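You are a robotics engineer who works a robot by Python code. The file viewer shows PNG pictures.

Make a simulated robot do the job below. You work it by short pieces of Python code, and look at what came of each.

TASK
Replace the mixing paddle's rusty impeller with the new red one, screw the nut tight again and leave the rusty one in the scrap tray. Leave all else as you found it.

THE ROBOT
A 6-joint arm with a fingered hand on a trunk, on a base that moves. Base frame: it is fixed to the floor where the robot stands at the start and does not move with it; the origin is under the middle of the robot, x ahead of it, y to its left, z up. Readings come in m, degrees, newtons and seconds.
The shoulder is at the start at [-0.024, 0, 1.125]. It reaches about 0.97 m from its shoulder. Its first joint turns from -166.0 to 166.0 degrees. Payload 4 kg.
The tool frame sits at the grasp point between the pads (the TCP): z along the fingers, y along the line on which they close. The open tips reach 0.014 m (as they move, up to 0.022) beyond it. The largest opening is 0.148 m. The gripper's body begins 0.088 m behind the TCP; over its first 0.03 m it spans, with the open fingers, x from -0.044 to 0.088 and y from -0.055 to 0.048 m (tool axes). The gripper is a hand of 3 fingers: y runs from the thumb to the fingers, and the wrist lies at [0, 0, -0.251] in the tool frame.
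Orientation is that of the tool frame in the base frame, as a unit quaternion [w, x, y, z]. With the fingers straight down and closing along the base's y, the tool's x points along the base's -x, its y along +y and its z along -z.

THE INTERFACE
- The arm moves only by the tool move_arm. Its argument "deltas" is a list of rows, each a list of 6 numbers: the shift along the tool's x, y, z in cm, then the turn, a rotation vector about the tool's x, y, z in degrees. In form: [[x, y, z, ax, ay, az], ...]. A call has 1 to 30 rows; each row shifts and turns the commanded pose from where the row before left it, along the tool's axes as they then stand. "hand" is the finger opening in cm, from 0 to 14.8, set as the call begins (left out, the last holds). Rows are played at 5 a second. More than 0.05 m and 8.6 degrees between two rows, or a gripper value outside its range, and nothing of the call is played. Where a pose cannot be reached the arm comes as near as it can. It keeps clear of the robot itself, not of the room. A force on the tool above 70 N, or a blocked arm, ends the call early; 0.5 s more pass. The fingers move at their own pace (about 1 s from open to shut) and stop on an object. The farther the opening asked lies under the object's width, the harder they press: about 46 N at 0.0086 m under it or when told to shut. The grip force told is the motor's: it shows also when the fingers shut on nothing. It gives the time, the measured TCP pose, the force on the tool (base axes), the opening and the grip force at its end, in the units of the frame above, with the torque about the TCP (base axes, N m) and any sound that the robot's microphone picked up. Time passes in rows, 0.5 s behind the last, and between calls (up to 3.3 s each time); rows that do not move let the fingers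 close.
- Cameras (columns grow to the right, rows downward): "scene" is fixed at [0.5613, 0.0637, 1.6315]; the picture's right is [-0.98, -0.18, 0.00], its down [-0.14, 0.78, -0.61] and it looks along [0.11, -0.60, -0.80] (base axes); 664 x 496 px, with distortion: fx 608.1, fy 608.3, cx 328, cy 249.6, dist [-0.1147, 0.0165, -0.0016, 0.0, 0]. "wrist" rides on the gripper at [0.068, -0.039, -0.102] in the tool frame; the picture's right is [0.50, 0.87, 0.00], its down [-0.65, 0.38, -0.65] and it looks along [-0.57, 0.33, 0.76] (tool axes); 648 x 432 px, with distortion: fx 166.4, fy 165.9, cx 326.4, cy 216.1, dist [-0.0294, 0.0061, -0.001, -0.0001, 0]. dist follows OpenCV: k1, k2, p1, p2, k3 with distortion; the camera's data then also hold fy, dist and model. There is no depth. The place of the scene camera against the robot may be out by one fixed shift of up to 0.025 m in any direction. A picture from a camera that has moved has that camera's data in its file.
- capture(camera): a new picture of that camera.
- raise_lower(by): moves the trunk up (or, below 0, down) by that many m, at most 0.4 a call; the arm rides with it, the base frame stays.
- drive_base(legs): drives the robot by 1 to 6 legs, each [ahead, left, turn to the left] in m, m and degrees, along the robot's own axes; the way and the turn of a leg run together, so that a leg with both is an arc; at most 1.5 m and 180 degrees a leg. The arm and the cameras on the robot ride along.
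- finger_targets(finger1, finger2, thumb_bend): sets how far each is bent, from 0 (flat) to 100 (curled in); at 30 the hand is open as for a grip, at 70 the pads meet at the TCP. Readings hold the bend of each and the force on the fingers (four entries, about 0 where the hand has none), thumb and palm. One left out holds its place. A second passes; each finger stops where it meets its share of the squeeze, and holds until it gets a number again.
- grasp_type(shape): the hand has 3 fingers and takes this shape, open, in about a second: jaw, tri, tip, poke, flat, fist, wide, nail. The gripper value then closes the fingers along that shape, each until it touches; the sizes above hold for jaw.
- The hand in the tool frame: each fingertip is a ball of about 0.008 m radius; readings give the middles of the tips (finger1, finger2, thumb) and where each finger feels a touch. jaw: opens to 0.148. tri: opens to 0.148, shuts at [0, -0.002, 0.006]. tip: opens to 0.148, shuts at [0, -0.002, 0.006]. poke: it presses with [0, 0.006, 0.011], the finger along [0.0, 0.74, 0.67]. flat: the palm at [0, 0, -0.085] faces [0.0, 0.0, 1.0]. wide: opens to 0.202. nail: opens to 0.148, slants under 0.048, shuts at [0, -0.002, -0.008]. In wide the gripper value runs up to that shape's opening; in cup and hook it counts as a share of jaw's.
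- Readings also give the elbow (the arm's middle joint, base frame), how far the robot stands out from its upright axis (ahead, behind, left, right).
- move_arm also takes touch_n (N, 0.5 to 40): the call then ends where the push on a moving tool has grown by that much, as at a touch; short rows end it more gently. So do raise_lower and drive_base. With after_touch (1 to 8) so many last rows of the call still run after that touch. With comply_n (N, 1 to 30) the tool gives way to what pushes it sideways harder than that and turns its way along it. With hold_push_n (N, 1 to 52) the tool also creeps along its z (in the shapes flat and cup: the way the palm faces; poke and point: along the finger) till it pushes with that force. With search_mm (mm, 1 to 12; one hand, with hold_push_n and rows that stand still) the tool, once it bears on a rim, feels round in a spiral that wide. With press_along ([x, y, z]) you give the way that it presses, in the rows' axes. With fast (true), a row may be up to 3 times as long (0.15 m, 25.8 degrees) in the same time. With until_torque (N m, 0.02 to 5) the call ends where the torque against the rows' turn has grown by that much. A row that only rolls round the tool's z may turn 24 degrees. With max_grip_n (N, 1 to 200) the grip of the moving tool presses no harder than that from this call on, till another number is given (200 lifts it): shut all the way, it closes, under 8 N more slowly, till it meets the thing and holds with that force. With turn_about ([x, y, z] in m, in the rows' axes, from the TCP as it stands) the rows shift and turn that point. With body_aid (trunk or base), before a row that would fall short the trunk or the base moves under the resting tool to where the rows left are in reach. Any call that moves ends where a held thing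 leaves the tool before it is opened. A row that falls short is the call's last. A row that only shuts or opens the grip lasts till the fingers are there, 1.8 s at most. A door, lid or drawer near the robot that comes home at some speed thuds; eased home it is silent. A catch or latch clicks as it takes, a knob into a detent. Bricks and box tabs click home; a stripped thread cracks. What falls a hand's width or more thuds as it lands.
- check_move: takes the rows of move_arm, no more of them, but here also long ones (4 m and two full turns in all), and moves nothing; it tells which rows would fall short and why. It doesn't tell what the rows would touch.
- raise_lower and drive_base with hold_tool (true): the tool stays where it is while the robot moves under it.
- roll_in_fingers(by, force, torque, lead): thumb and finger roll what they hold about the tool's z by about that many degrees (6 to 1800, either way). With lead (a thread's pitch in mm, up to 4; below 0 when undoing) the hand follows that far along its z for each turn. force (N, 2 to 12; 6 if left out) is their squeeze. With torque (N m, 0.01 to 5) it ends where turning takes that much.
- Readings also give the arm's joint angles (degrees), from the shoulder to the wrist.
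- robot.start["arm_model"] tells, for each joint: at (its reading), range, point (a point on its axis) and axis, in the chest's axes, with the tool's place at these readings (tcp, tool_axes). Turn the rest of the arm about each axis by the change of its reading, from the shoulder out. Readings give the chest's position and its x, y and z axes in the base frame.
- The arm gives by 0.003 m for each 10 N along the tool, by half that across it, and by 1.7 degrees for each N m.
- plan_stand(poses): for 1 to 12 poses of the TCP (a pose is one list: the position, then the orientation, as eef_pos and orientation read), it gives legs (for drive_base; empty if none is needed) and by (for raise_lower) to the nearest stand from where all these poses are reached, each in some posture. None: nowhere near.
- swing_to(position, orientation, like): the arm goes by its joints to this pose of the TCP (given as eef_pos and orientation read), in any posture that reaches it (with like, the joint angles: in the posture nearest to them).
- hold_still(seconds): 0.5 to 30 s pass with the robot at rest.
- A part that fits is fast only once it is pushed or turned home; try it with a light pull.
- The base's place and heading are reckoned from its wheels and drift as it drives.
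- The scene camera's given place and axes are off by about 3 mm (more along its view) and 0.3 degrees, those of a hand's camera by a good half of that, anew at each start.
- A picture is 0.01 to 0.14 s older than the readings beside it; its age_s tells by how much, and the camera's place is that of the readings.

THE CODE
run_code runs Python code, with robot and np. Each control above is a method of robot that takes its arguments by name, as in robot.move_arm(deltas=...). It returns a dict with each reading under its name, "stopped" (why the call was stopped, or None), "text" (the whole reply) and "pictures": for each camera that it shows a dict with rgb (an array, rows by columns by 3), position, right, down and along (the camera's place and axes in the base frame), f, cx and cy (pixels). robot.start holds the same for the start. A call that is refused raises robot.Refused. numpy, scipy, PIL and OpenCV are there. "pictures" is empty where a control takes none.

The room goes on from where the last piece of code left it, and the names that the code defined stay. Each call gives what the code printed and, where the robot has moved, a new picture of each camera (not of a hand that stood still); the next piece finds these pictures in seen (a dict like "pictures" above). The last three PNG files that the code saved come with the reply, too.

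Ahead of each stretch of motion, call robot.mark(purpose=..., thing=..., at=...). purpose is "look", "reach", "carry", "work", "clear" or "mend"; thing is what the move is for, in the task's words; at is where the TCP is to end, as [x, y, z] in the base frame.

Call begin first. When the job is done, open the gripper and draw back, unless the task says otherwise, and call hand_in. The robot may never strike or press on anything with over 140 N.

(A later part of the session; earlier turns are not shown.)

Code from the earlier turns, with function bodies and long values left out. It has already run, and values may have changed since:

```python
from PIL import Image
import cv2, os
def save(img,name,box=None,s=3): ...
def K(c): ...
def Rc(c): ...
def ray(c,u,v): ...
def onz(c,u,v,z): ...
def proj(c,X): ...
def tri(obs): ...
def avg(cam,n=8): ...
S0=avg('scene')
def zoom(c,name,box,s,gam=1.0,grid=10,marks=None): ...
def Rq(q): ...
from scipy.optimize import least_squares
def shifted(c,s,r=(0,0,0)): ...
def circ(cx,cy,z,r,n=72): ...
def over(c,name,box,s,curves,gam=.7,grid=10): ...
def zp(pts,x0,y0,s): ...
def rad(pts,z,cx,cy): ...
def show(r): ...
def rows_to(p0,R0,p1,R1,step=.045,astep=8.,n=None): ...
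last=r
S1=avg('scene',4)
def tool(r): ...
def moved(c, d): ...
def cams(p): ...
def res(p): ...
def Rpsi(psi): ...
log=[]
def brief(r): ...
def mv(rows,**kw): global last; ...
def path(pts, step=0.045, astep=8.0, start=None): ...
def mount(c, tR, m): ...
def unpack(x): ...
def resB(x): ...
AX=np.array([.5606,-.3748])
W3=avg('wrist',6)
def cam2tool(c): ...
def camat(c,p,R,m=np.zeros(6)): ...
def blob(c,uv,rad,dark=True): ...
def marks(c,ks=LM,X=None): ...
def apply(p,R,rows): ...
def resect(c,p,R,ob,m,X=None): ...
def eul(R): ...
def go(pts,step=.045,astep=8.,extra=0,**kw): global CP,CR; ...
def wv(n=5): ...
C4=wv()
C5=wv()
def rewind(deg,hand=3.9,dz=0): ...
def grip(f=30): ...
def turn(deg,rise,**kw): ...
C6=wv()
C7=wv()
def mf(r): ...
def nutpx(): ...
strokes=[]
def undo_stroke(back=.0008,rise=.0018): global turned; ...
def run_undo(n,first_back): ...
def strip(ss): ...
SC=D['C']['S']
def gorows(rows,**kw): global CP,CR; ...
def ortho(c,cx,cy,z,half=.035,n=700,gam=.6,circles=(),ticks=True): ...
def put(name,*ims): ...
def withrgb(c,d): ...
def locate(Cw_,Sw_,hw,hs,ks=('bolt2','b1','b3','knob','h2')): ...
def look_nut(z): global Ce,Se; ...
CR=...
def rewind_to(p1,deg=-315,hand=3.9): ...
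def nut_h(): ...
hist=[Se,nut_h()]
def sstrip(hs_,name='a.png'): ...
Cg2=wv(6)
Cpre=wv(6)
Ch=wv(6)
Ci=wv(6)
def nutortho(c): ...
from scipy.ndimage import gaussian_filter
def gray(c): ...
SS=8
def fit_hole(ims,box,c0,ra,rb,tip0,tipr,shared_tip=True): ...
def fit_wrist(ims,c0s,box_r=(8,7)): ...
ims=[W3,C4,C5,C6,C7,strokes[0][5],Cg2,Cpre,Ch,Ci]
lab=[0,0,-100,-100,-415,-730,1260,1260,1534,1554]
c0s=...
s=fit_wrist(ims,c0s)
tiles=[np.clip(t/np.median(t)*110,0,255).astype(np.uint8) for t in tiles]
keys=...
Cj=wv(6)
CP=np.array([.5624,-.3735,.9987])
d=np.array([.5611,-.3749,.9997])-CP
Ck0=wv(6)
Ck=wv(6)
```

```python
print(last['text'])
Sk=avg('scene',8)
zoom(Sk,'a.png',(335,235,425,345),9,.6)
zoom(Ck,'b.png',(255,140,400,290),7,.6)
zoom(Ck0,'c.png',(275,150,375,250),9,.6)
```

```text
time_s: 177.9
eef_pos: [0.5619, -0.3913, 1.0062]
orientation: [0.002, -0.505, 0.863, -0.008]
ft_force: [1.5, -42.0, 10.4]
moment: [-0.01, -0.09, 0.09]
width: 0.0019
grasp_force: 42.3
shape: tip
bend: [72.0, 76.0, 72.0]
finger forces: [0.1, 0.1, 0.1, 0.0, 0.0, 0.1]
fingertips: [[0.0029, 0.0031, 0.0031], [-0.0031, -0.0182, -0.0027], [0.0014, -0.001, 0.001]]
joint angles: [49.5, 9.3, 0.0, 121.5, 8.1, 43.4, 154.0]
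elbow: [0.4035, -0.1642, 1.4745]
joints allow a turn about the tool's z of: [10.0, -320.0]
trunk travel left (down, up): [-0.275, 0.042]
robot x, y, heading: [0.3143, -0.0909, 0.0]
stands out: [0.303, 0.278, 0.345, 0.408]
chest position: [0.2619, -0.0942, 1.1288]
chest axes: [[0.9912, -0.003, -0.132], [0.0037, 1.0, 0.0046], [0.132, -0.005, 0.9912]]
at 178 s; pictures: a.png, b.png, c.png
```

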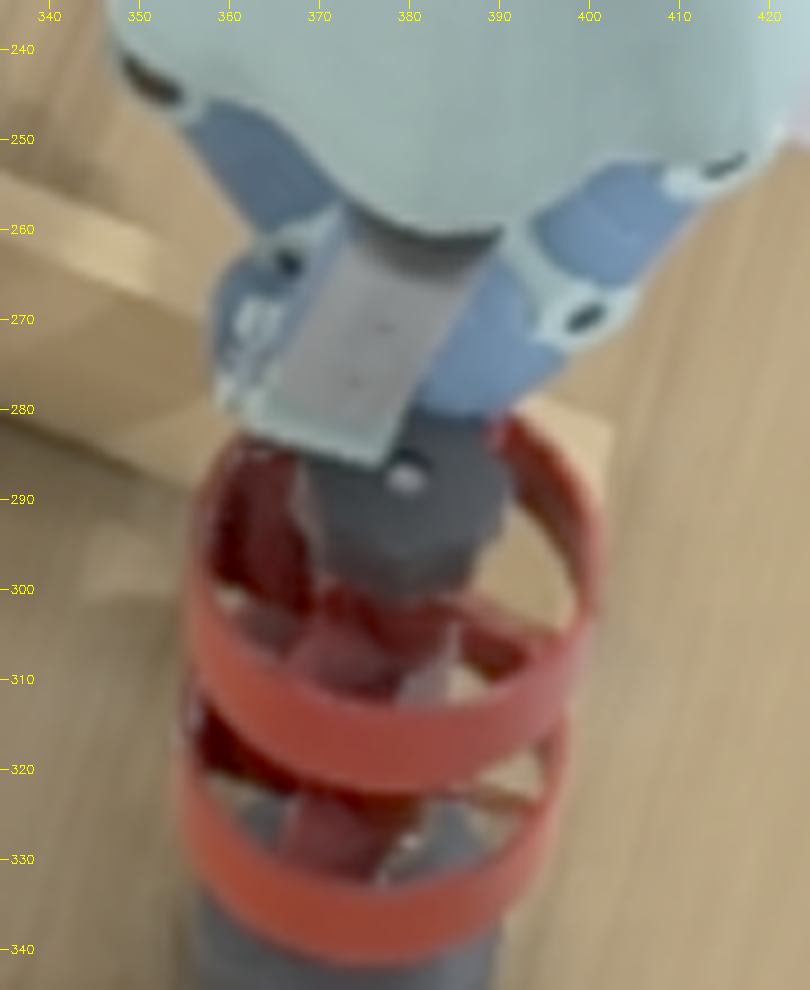

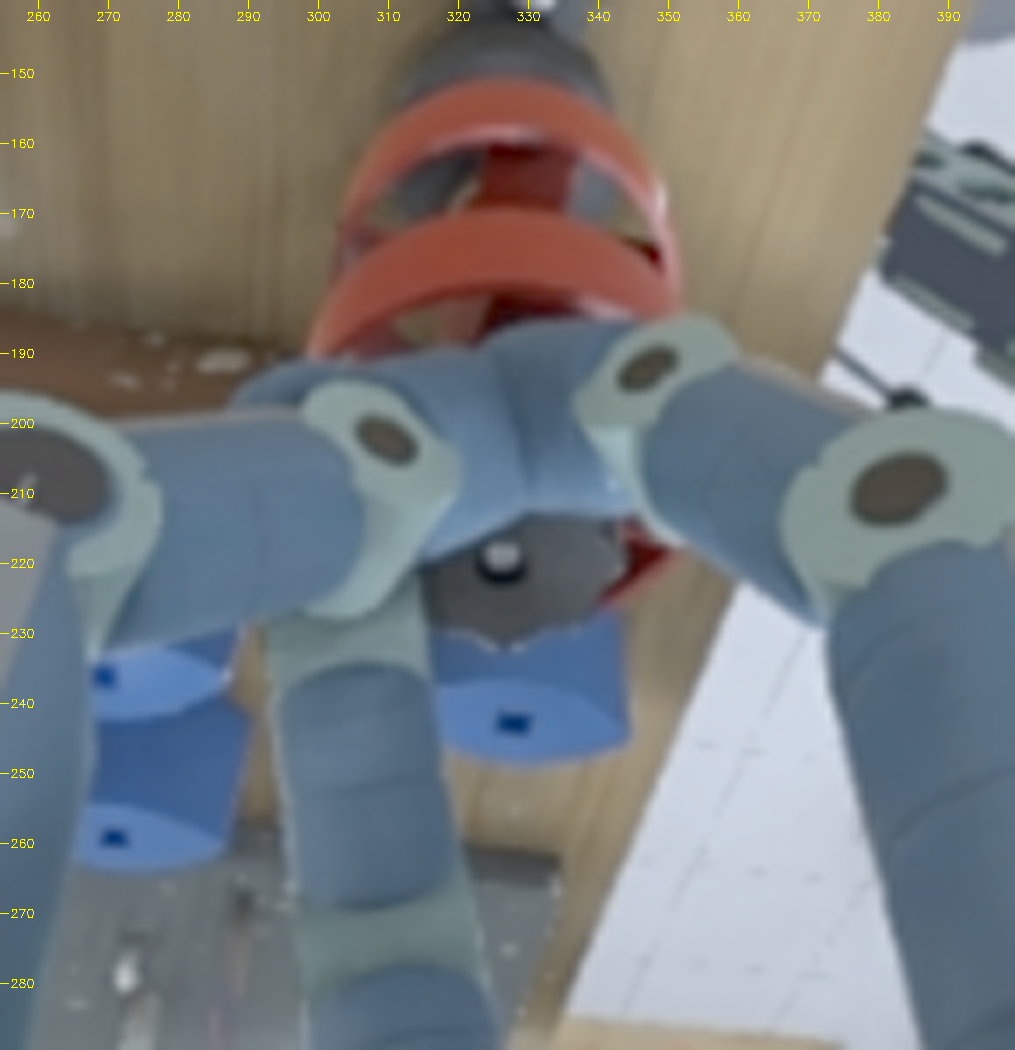

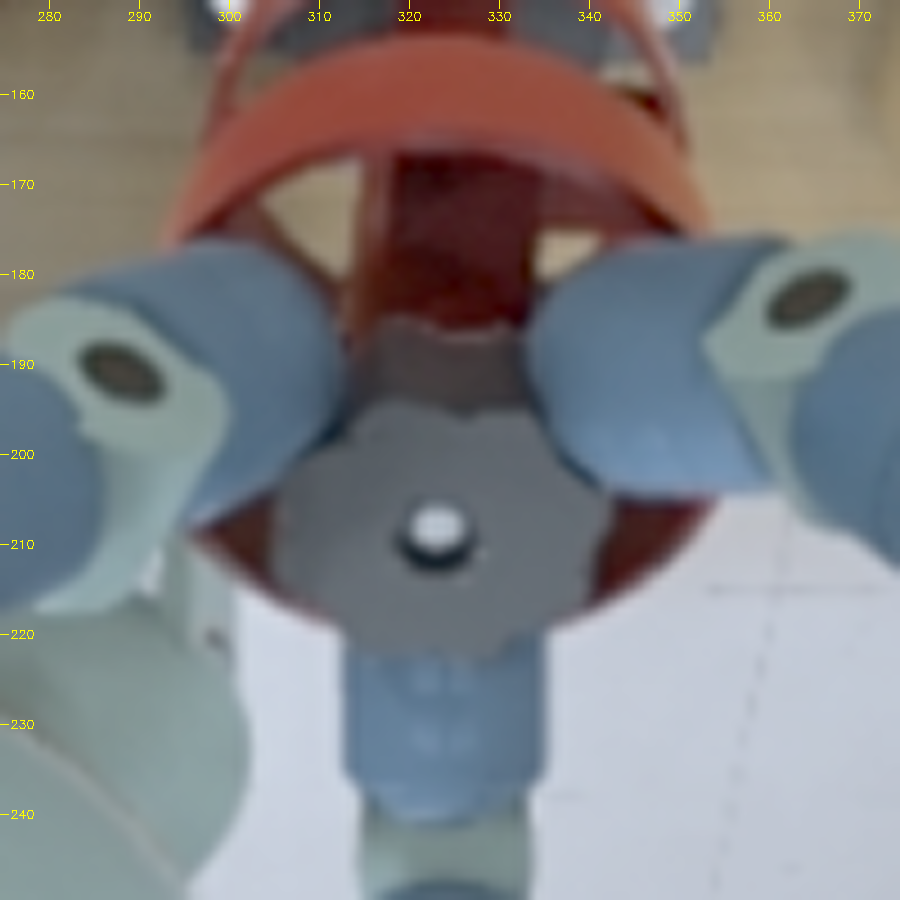

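```python
robot.mark(purpose='mend',thing='nut of the mixing paddle',at=[0.561,-0.375,1.03])
r=go([([.5619,-.393,1.007],CR,.007),([.5619,-.395,1.018],CR,.011),([.5619,-.393,1.03],CR,.012)],extra=1)
if np.linalg.norm(r['ft_force'])<4:
    r=go([([.561,-.375,1.03],CR,.009)],hand=4.2,extra=2)
Cm=wv(8); Sm=withrgb(SC,avg('scene',8))
h=onz(Cm,*blob(Cm,proj(Cm,[*AX,1.0])[0],6),1.0);print(h)
put('a.png',nutortho(Cj),ortho(Cm,*AX,1.0,half=.02,n=500,circles=(.0148,)),ortho(Sm,*AX,1.0,half=.02,n=500,circles=(.0148,)))
zoom(Cm,'b.png',(285,135,365,230),10,.6)
```

```text
t 179.4 pos [0.5603, -0.3976, 1.0138] psi/tilt [ 6.067e+01 -2.600e-01  2.000e-02] F [0.0, 0.0, -0.5] M [-0.01, 0.0, 0.0] w 0.0 g 41.7 ff [0.0, 0.0, 0.1, 0.1, 0.0, 0.0] 
  tips [[-0.0287, 0.0054, -0.0139], [0.0031, -0.0196, -0.005], [-0.0004, 0.0171, -0.01]] j [51.0, 10.1, 0.0, 119.2, 8.4, 46.1, 152.5] stopped stopped in row 6: the held thing left the tool; the commanded pose is now the measured one
  > joints allow a turn about the tool's z of: [20.0, -320.0]
  > stopped in row 6: the held thing left the tool; the commanded pose is now the measured one
  (resync)
  cmd [ 0.5603 -0.3976  1.0138] [ 6.067e+01 -2.600e-01  2.000e-02]
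t 181.1 pos [0.5604, -0.3739, 1.0294] psi/tilt [ 6.067e+01 -2.600e-01  2.000e-02] F [0.4, 0.3, -0.2] M [-0.01, -0.01, 0.02] w 0.0413 g 0.0 ff [0.0, 0.0, 0.0, 0.1, 0.1, 0.0] 
  tips [[0.0251, 0.0154, 0.0065], [-0.0247, 0.0147, 0.0068], [0.0003, -0.0297, 0.0056]] j [49.0, 6.2, 0.0, 121.3, 7.9, 47.7, 155.1] stopped None
  > mean force: [-0.09, 0.41, 0.28]
  > joints allow a turn about the tool's z of: [10.0, -320.0]
  cmd [ 0.561 -0.375  1.03 ] [ 6.067e+01 -2.600e-01  2.000e-02]
[ 0.56048261 -0.37130891  1.        ]
at 181 s; pictures: scene, wrist, a.png, b.png
```

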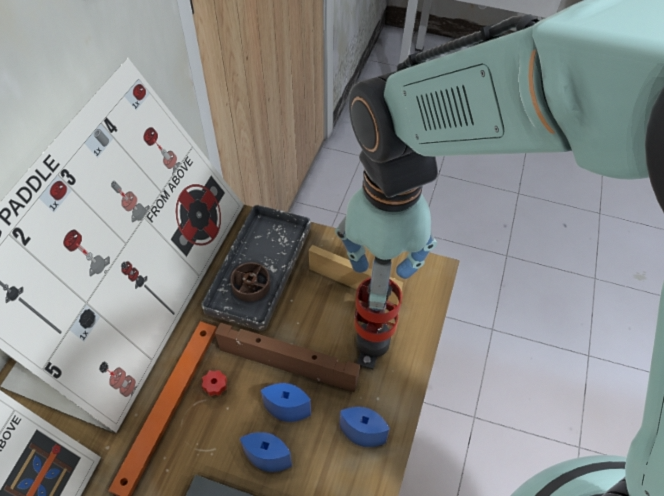

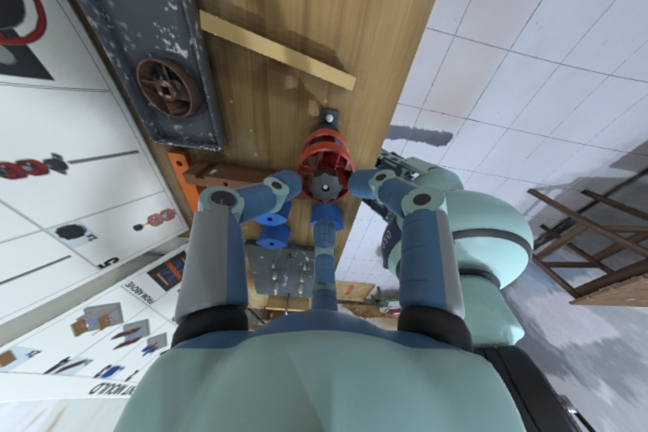

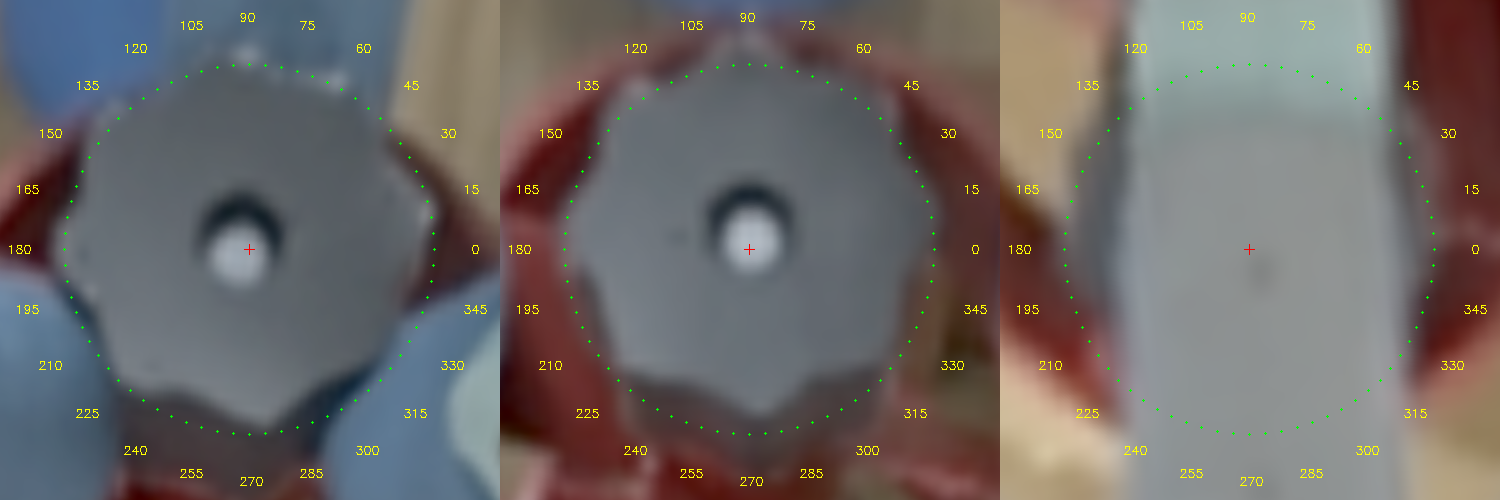

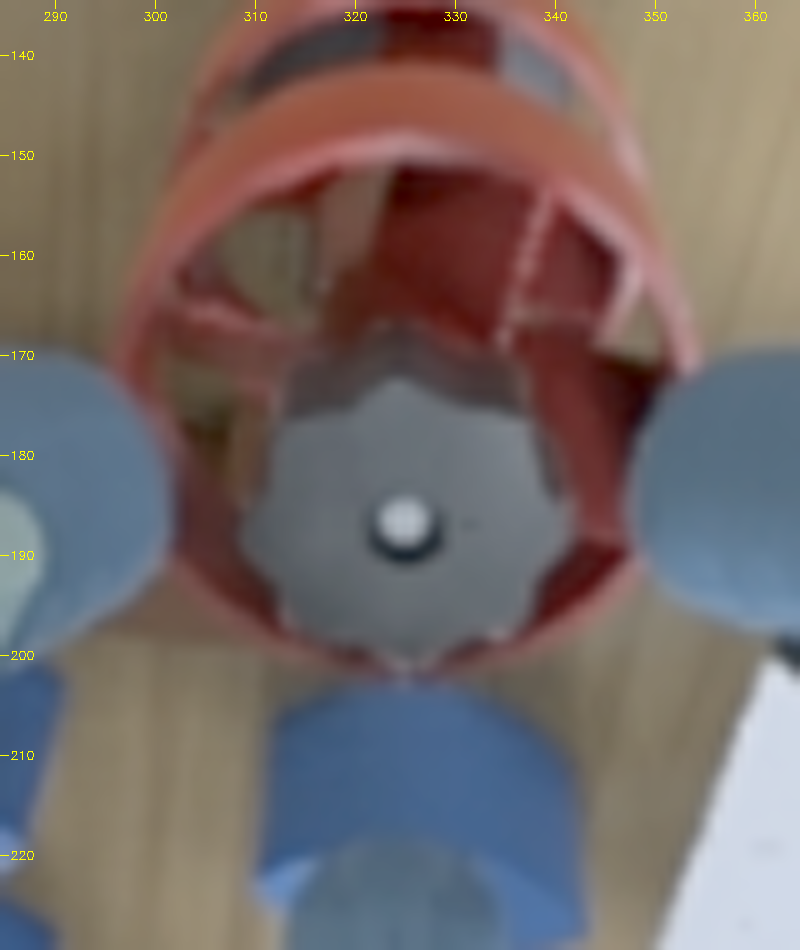

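```python
for r_ in log:
    for l in r_['text'].split('\n'):
        if any(w in l.lower() for w in('sound','crack','thud','click','hear')): print(r_['time_s'],l)
robot.mark(purpose='clear',thing='mixing paddle',at=[0.48,-0.36,1.14])
pts=[([.556,-.374,1.07],CR,.02),([.48,-.36,1.14],CR,.03)]
rows=path(pts,start=(CP,CR)); ck=robot.check_move(deltas=rows)['text']; print(ck)
if ck.startswith('every row'): gorows(rows,hand=14.8,max_grip_n=200)
Sz=withrgb(SC,avg('scene',10)); Cz=wv(6)
def crop(c,b,s): return cv2.resize((255*(c['rgb'][b[1]:b[3],b[0]:b[2]]/255.)**.7).astype(np.uint8),None,fx=s,fy=s,interpolation=cv2.INTER_CUBIC)
put('a.png',crop(S0,(345,268,412,372),9),crop(Sz,(345,268,412,372),9))
put('b.png',crop(S0,(90,190,440,496),2.2),crop(Sz,(90,190,440,496),2.2))
zoom(Cz,'c.png',(240,130,420,280),6,.7)
s=fit_hole([S0,S1,hist[3],hist[4],Sz],(374,281,386,292),(379.5,286.3),2.9,2.4,(379.3,287.8),2.4);print(s.x[7:].reshape(-1,2).round(2))
```

```text
every row is in reach
fingertips at the last pose, as now bent (base frame): [[0.455, -0.373, 1.133], [0.481, -0.33, 1.133], [0.506, -0.373, 1.133]]
t 182.9 pos [0.4823, -0.3559, 1.1389] psi/tilt [60.67 -0.31 -0.08] F [0.0, 0.1, 0.8] M [0.01, -0.05, 0.02] w 0.1475 g 0.2 ff [0.0, 0.0, 0.0, 0.0, 0.1, 0.0] 
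  tips [[0.0707, 0.041, 0.0057], [-0.0708, 0.0413, 0.0061], [0.0004, -0.0821, 0.0061]] j [60.1, -10.2, 0.0, 121.1, 7.5, 65.3, 146.1] stopped None
  > joints allow a turn about the tool's z of: [20.0, -310.0]
  cmd [ 0.48 -0.36  1.14] [ 6.067e+01 -2.600e-01  2.000e-02]
[[379.55 286.66]
 [379.63 286.72]
 [379.85 286.05]
 [379.67 286.6 ]
 [379.6  286.89]]
at 183 s; pictures: scene, wrist, a.png, b.png, c.png
```

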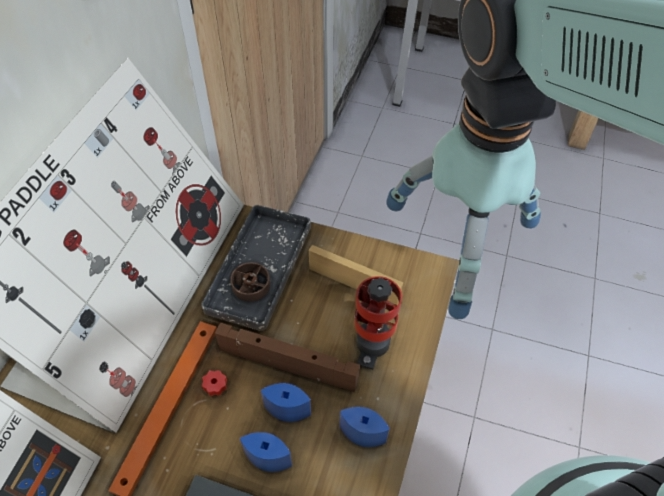

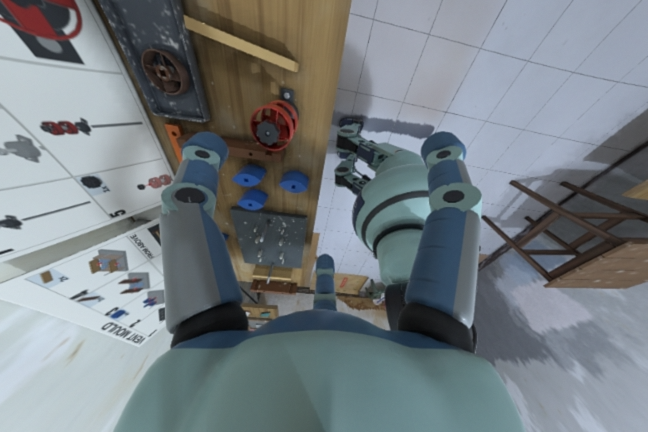

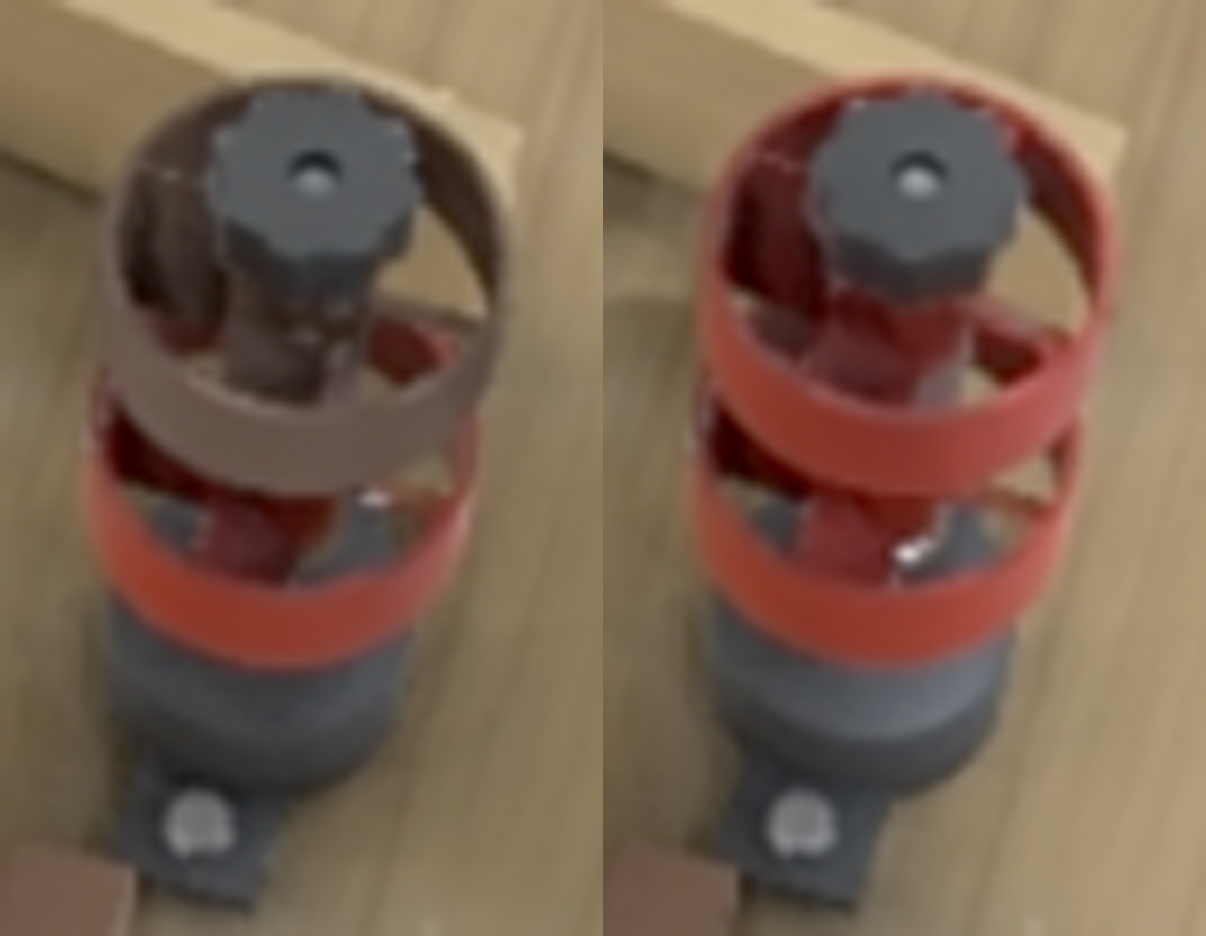

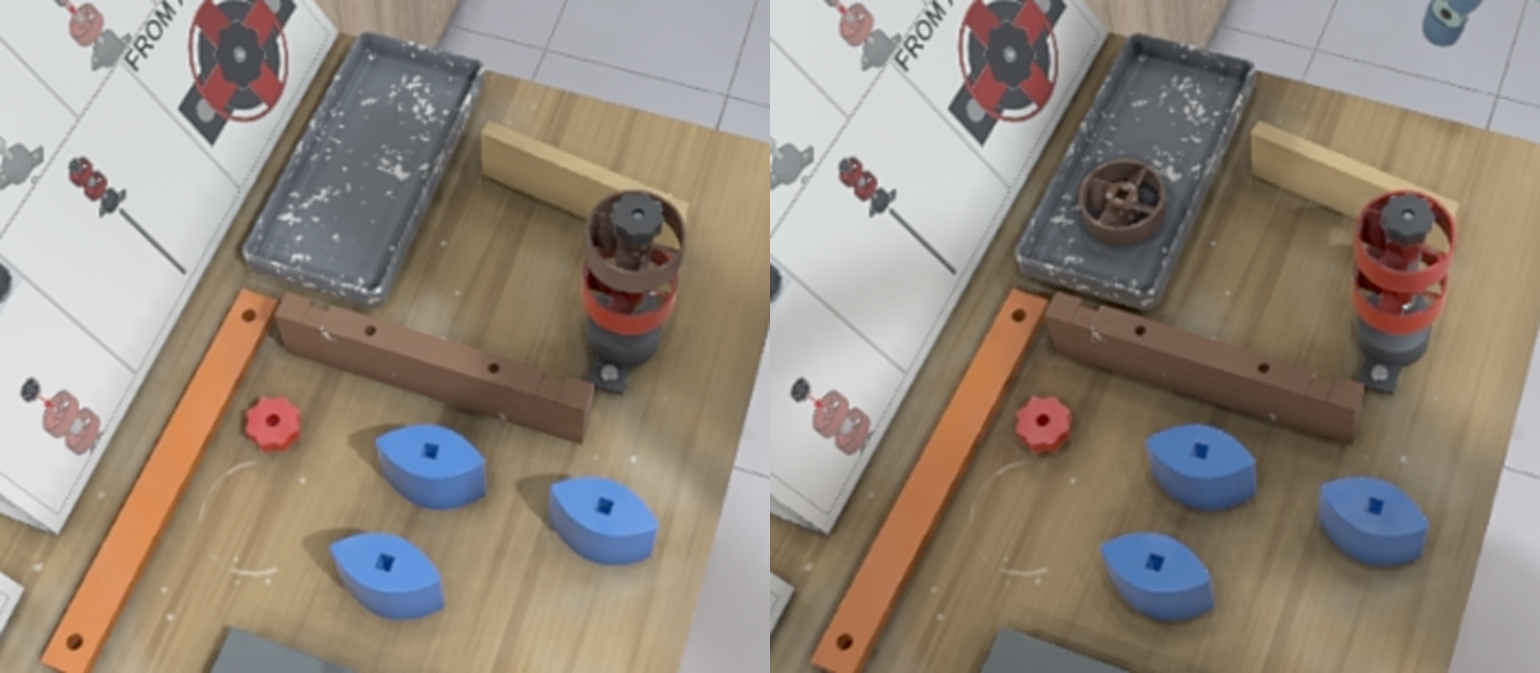

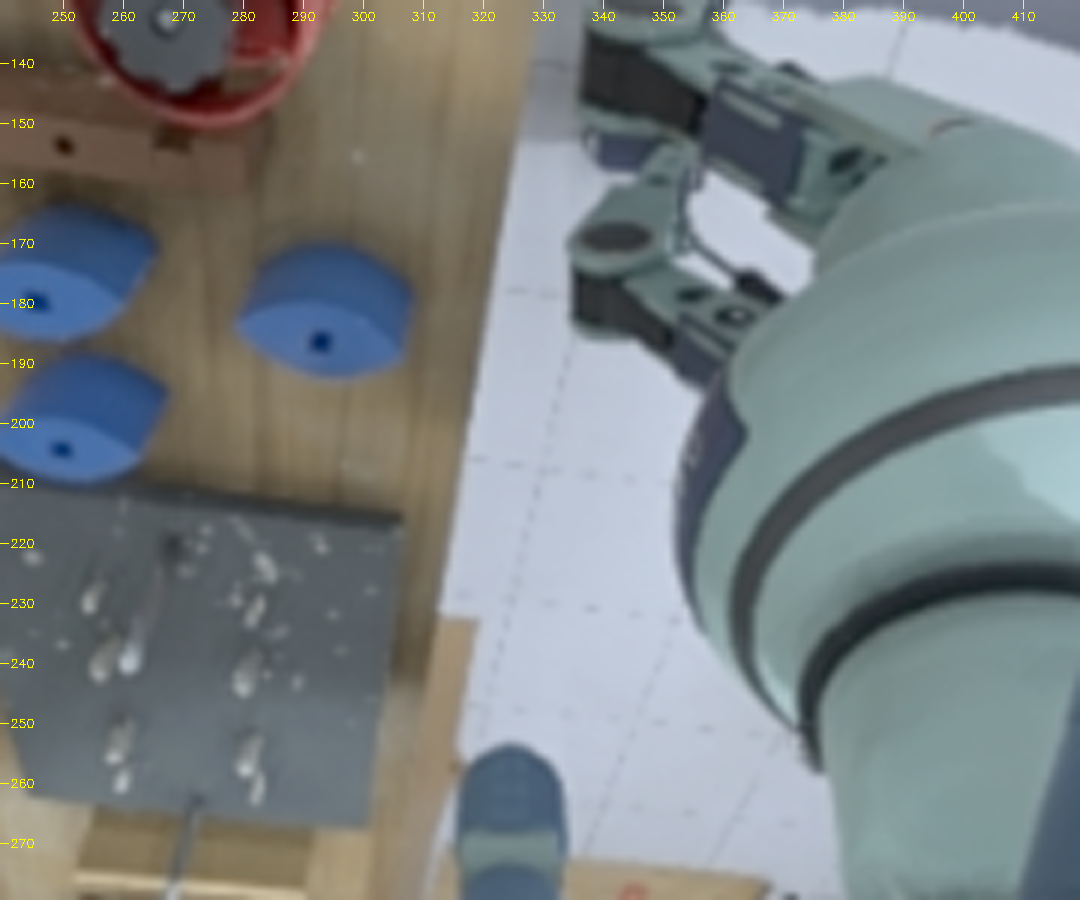

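Request:
hand_in()

```text
Handed in.
```

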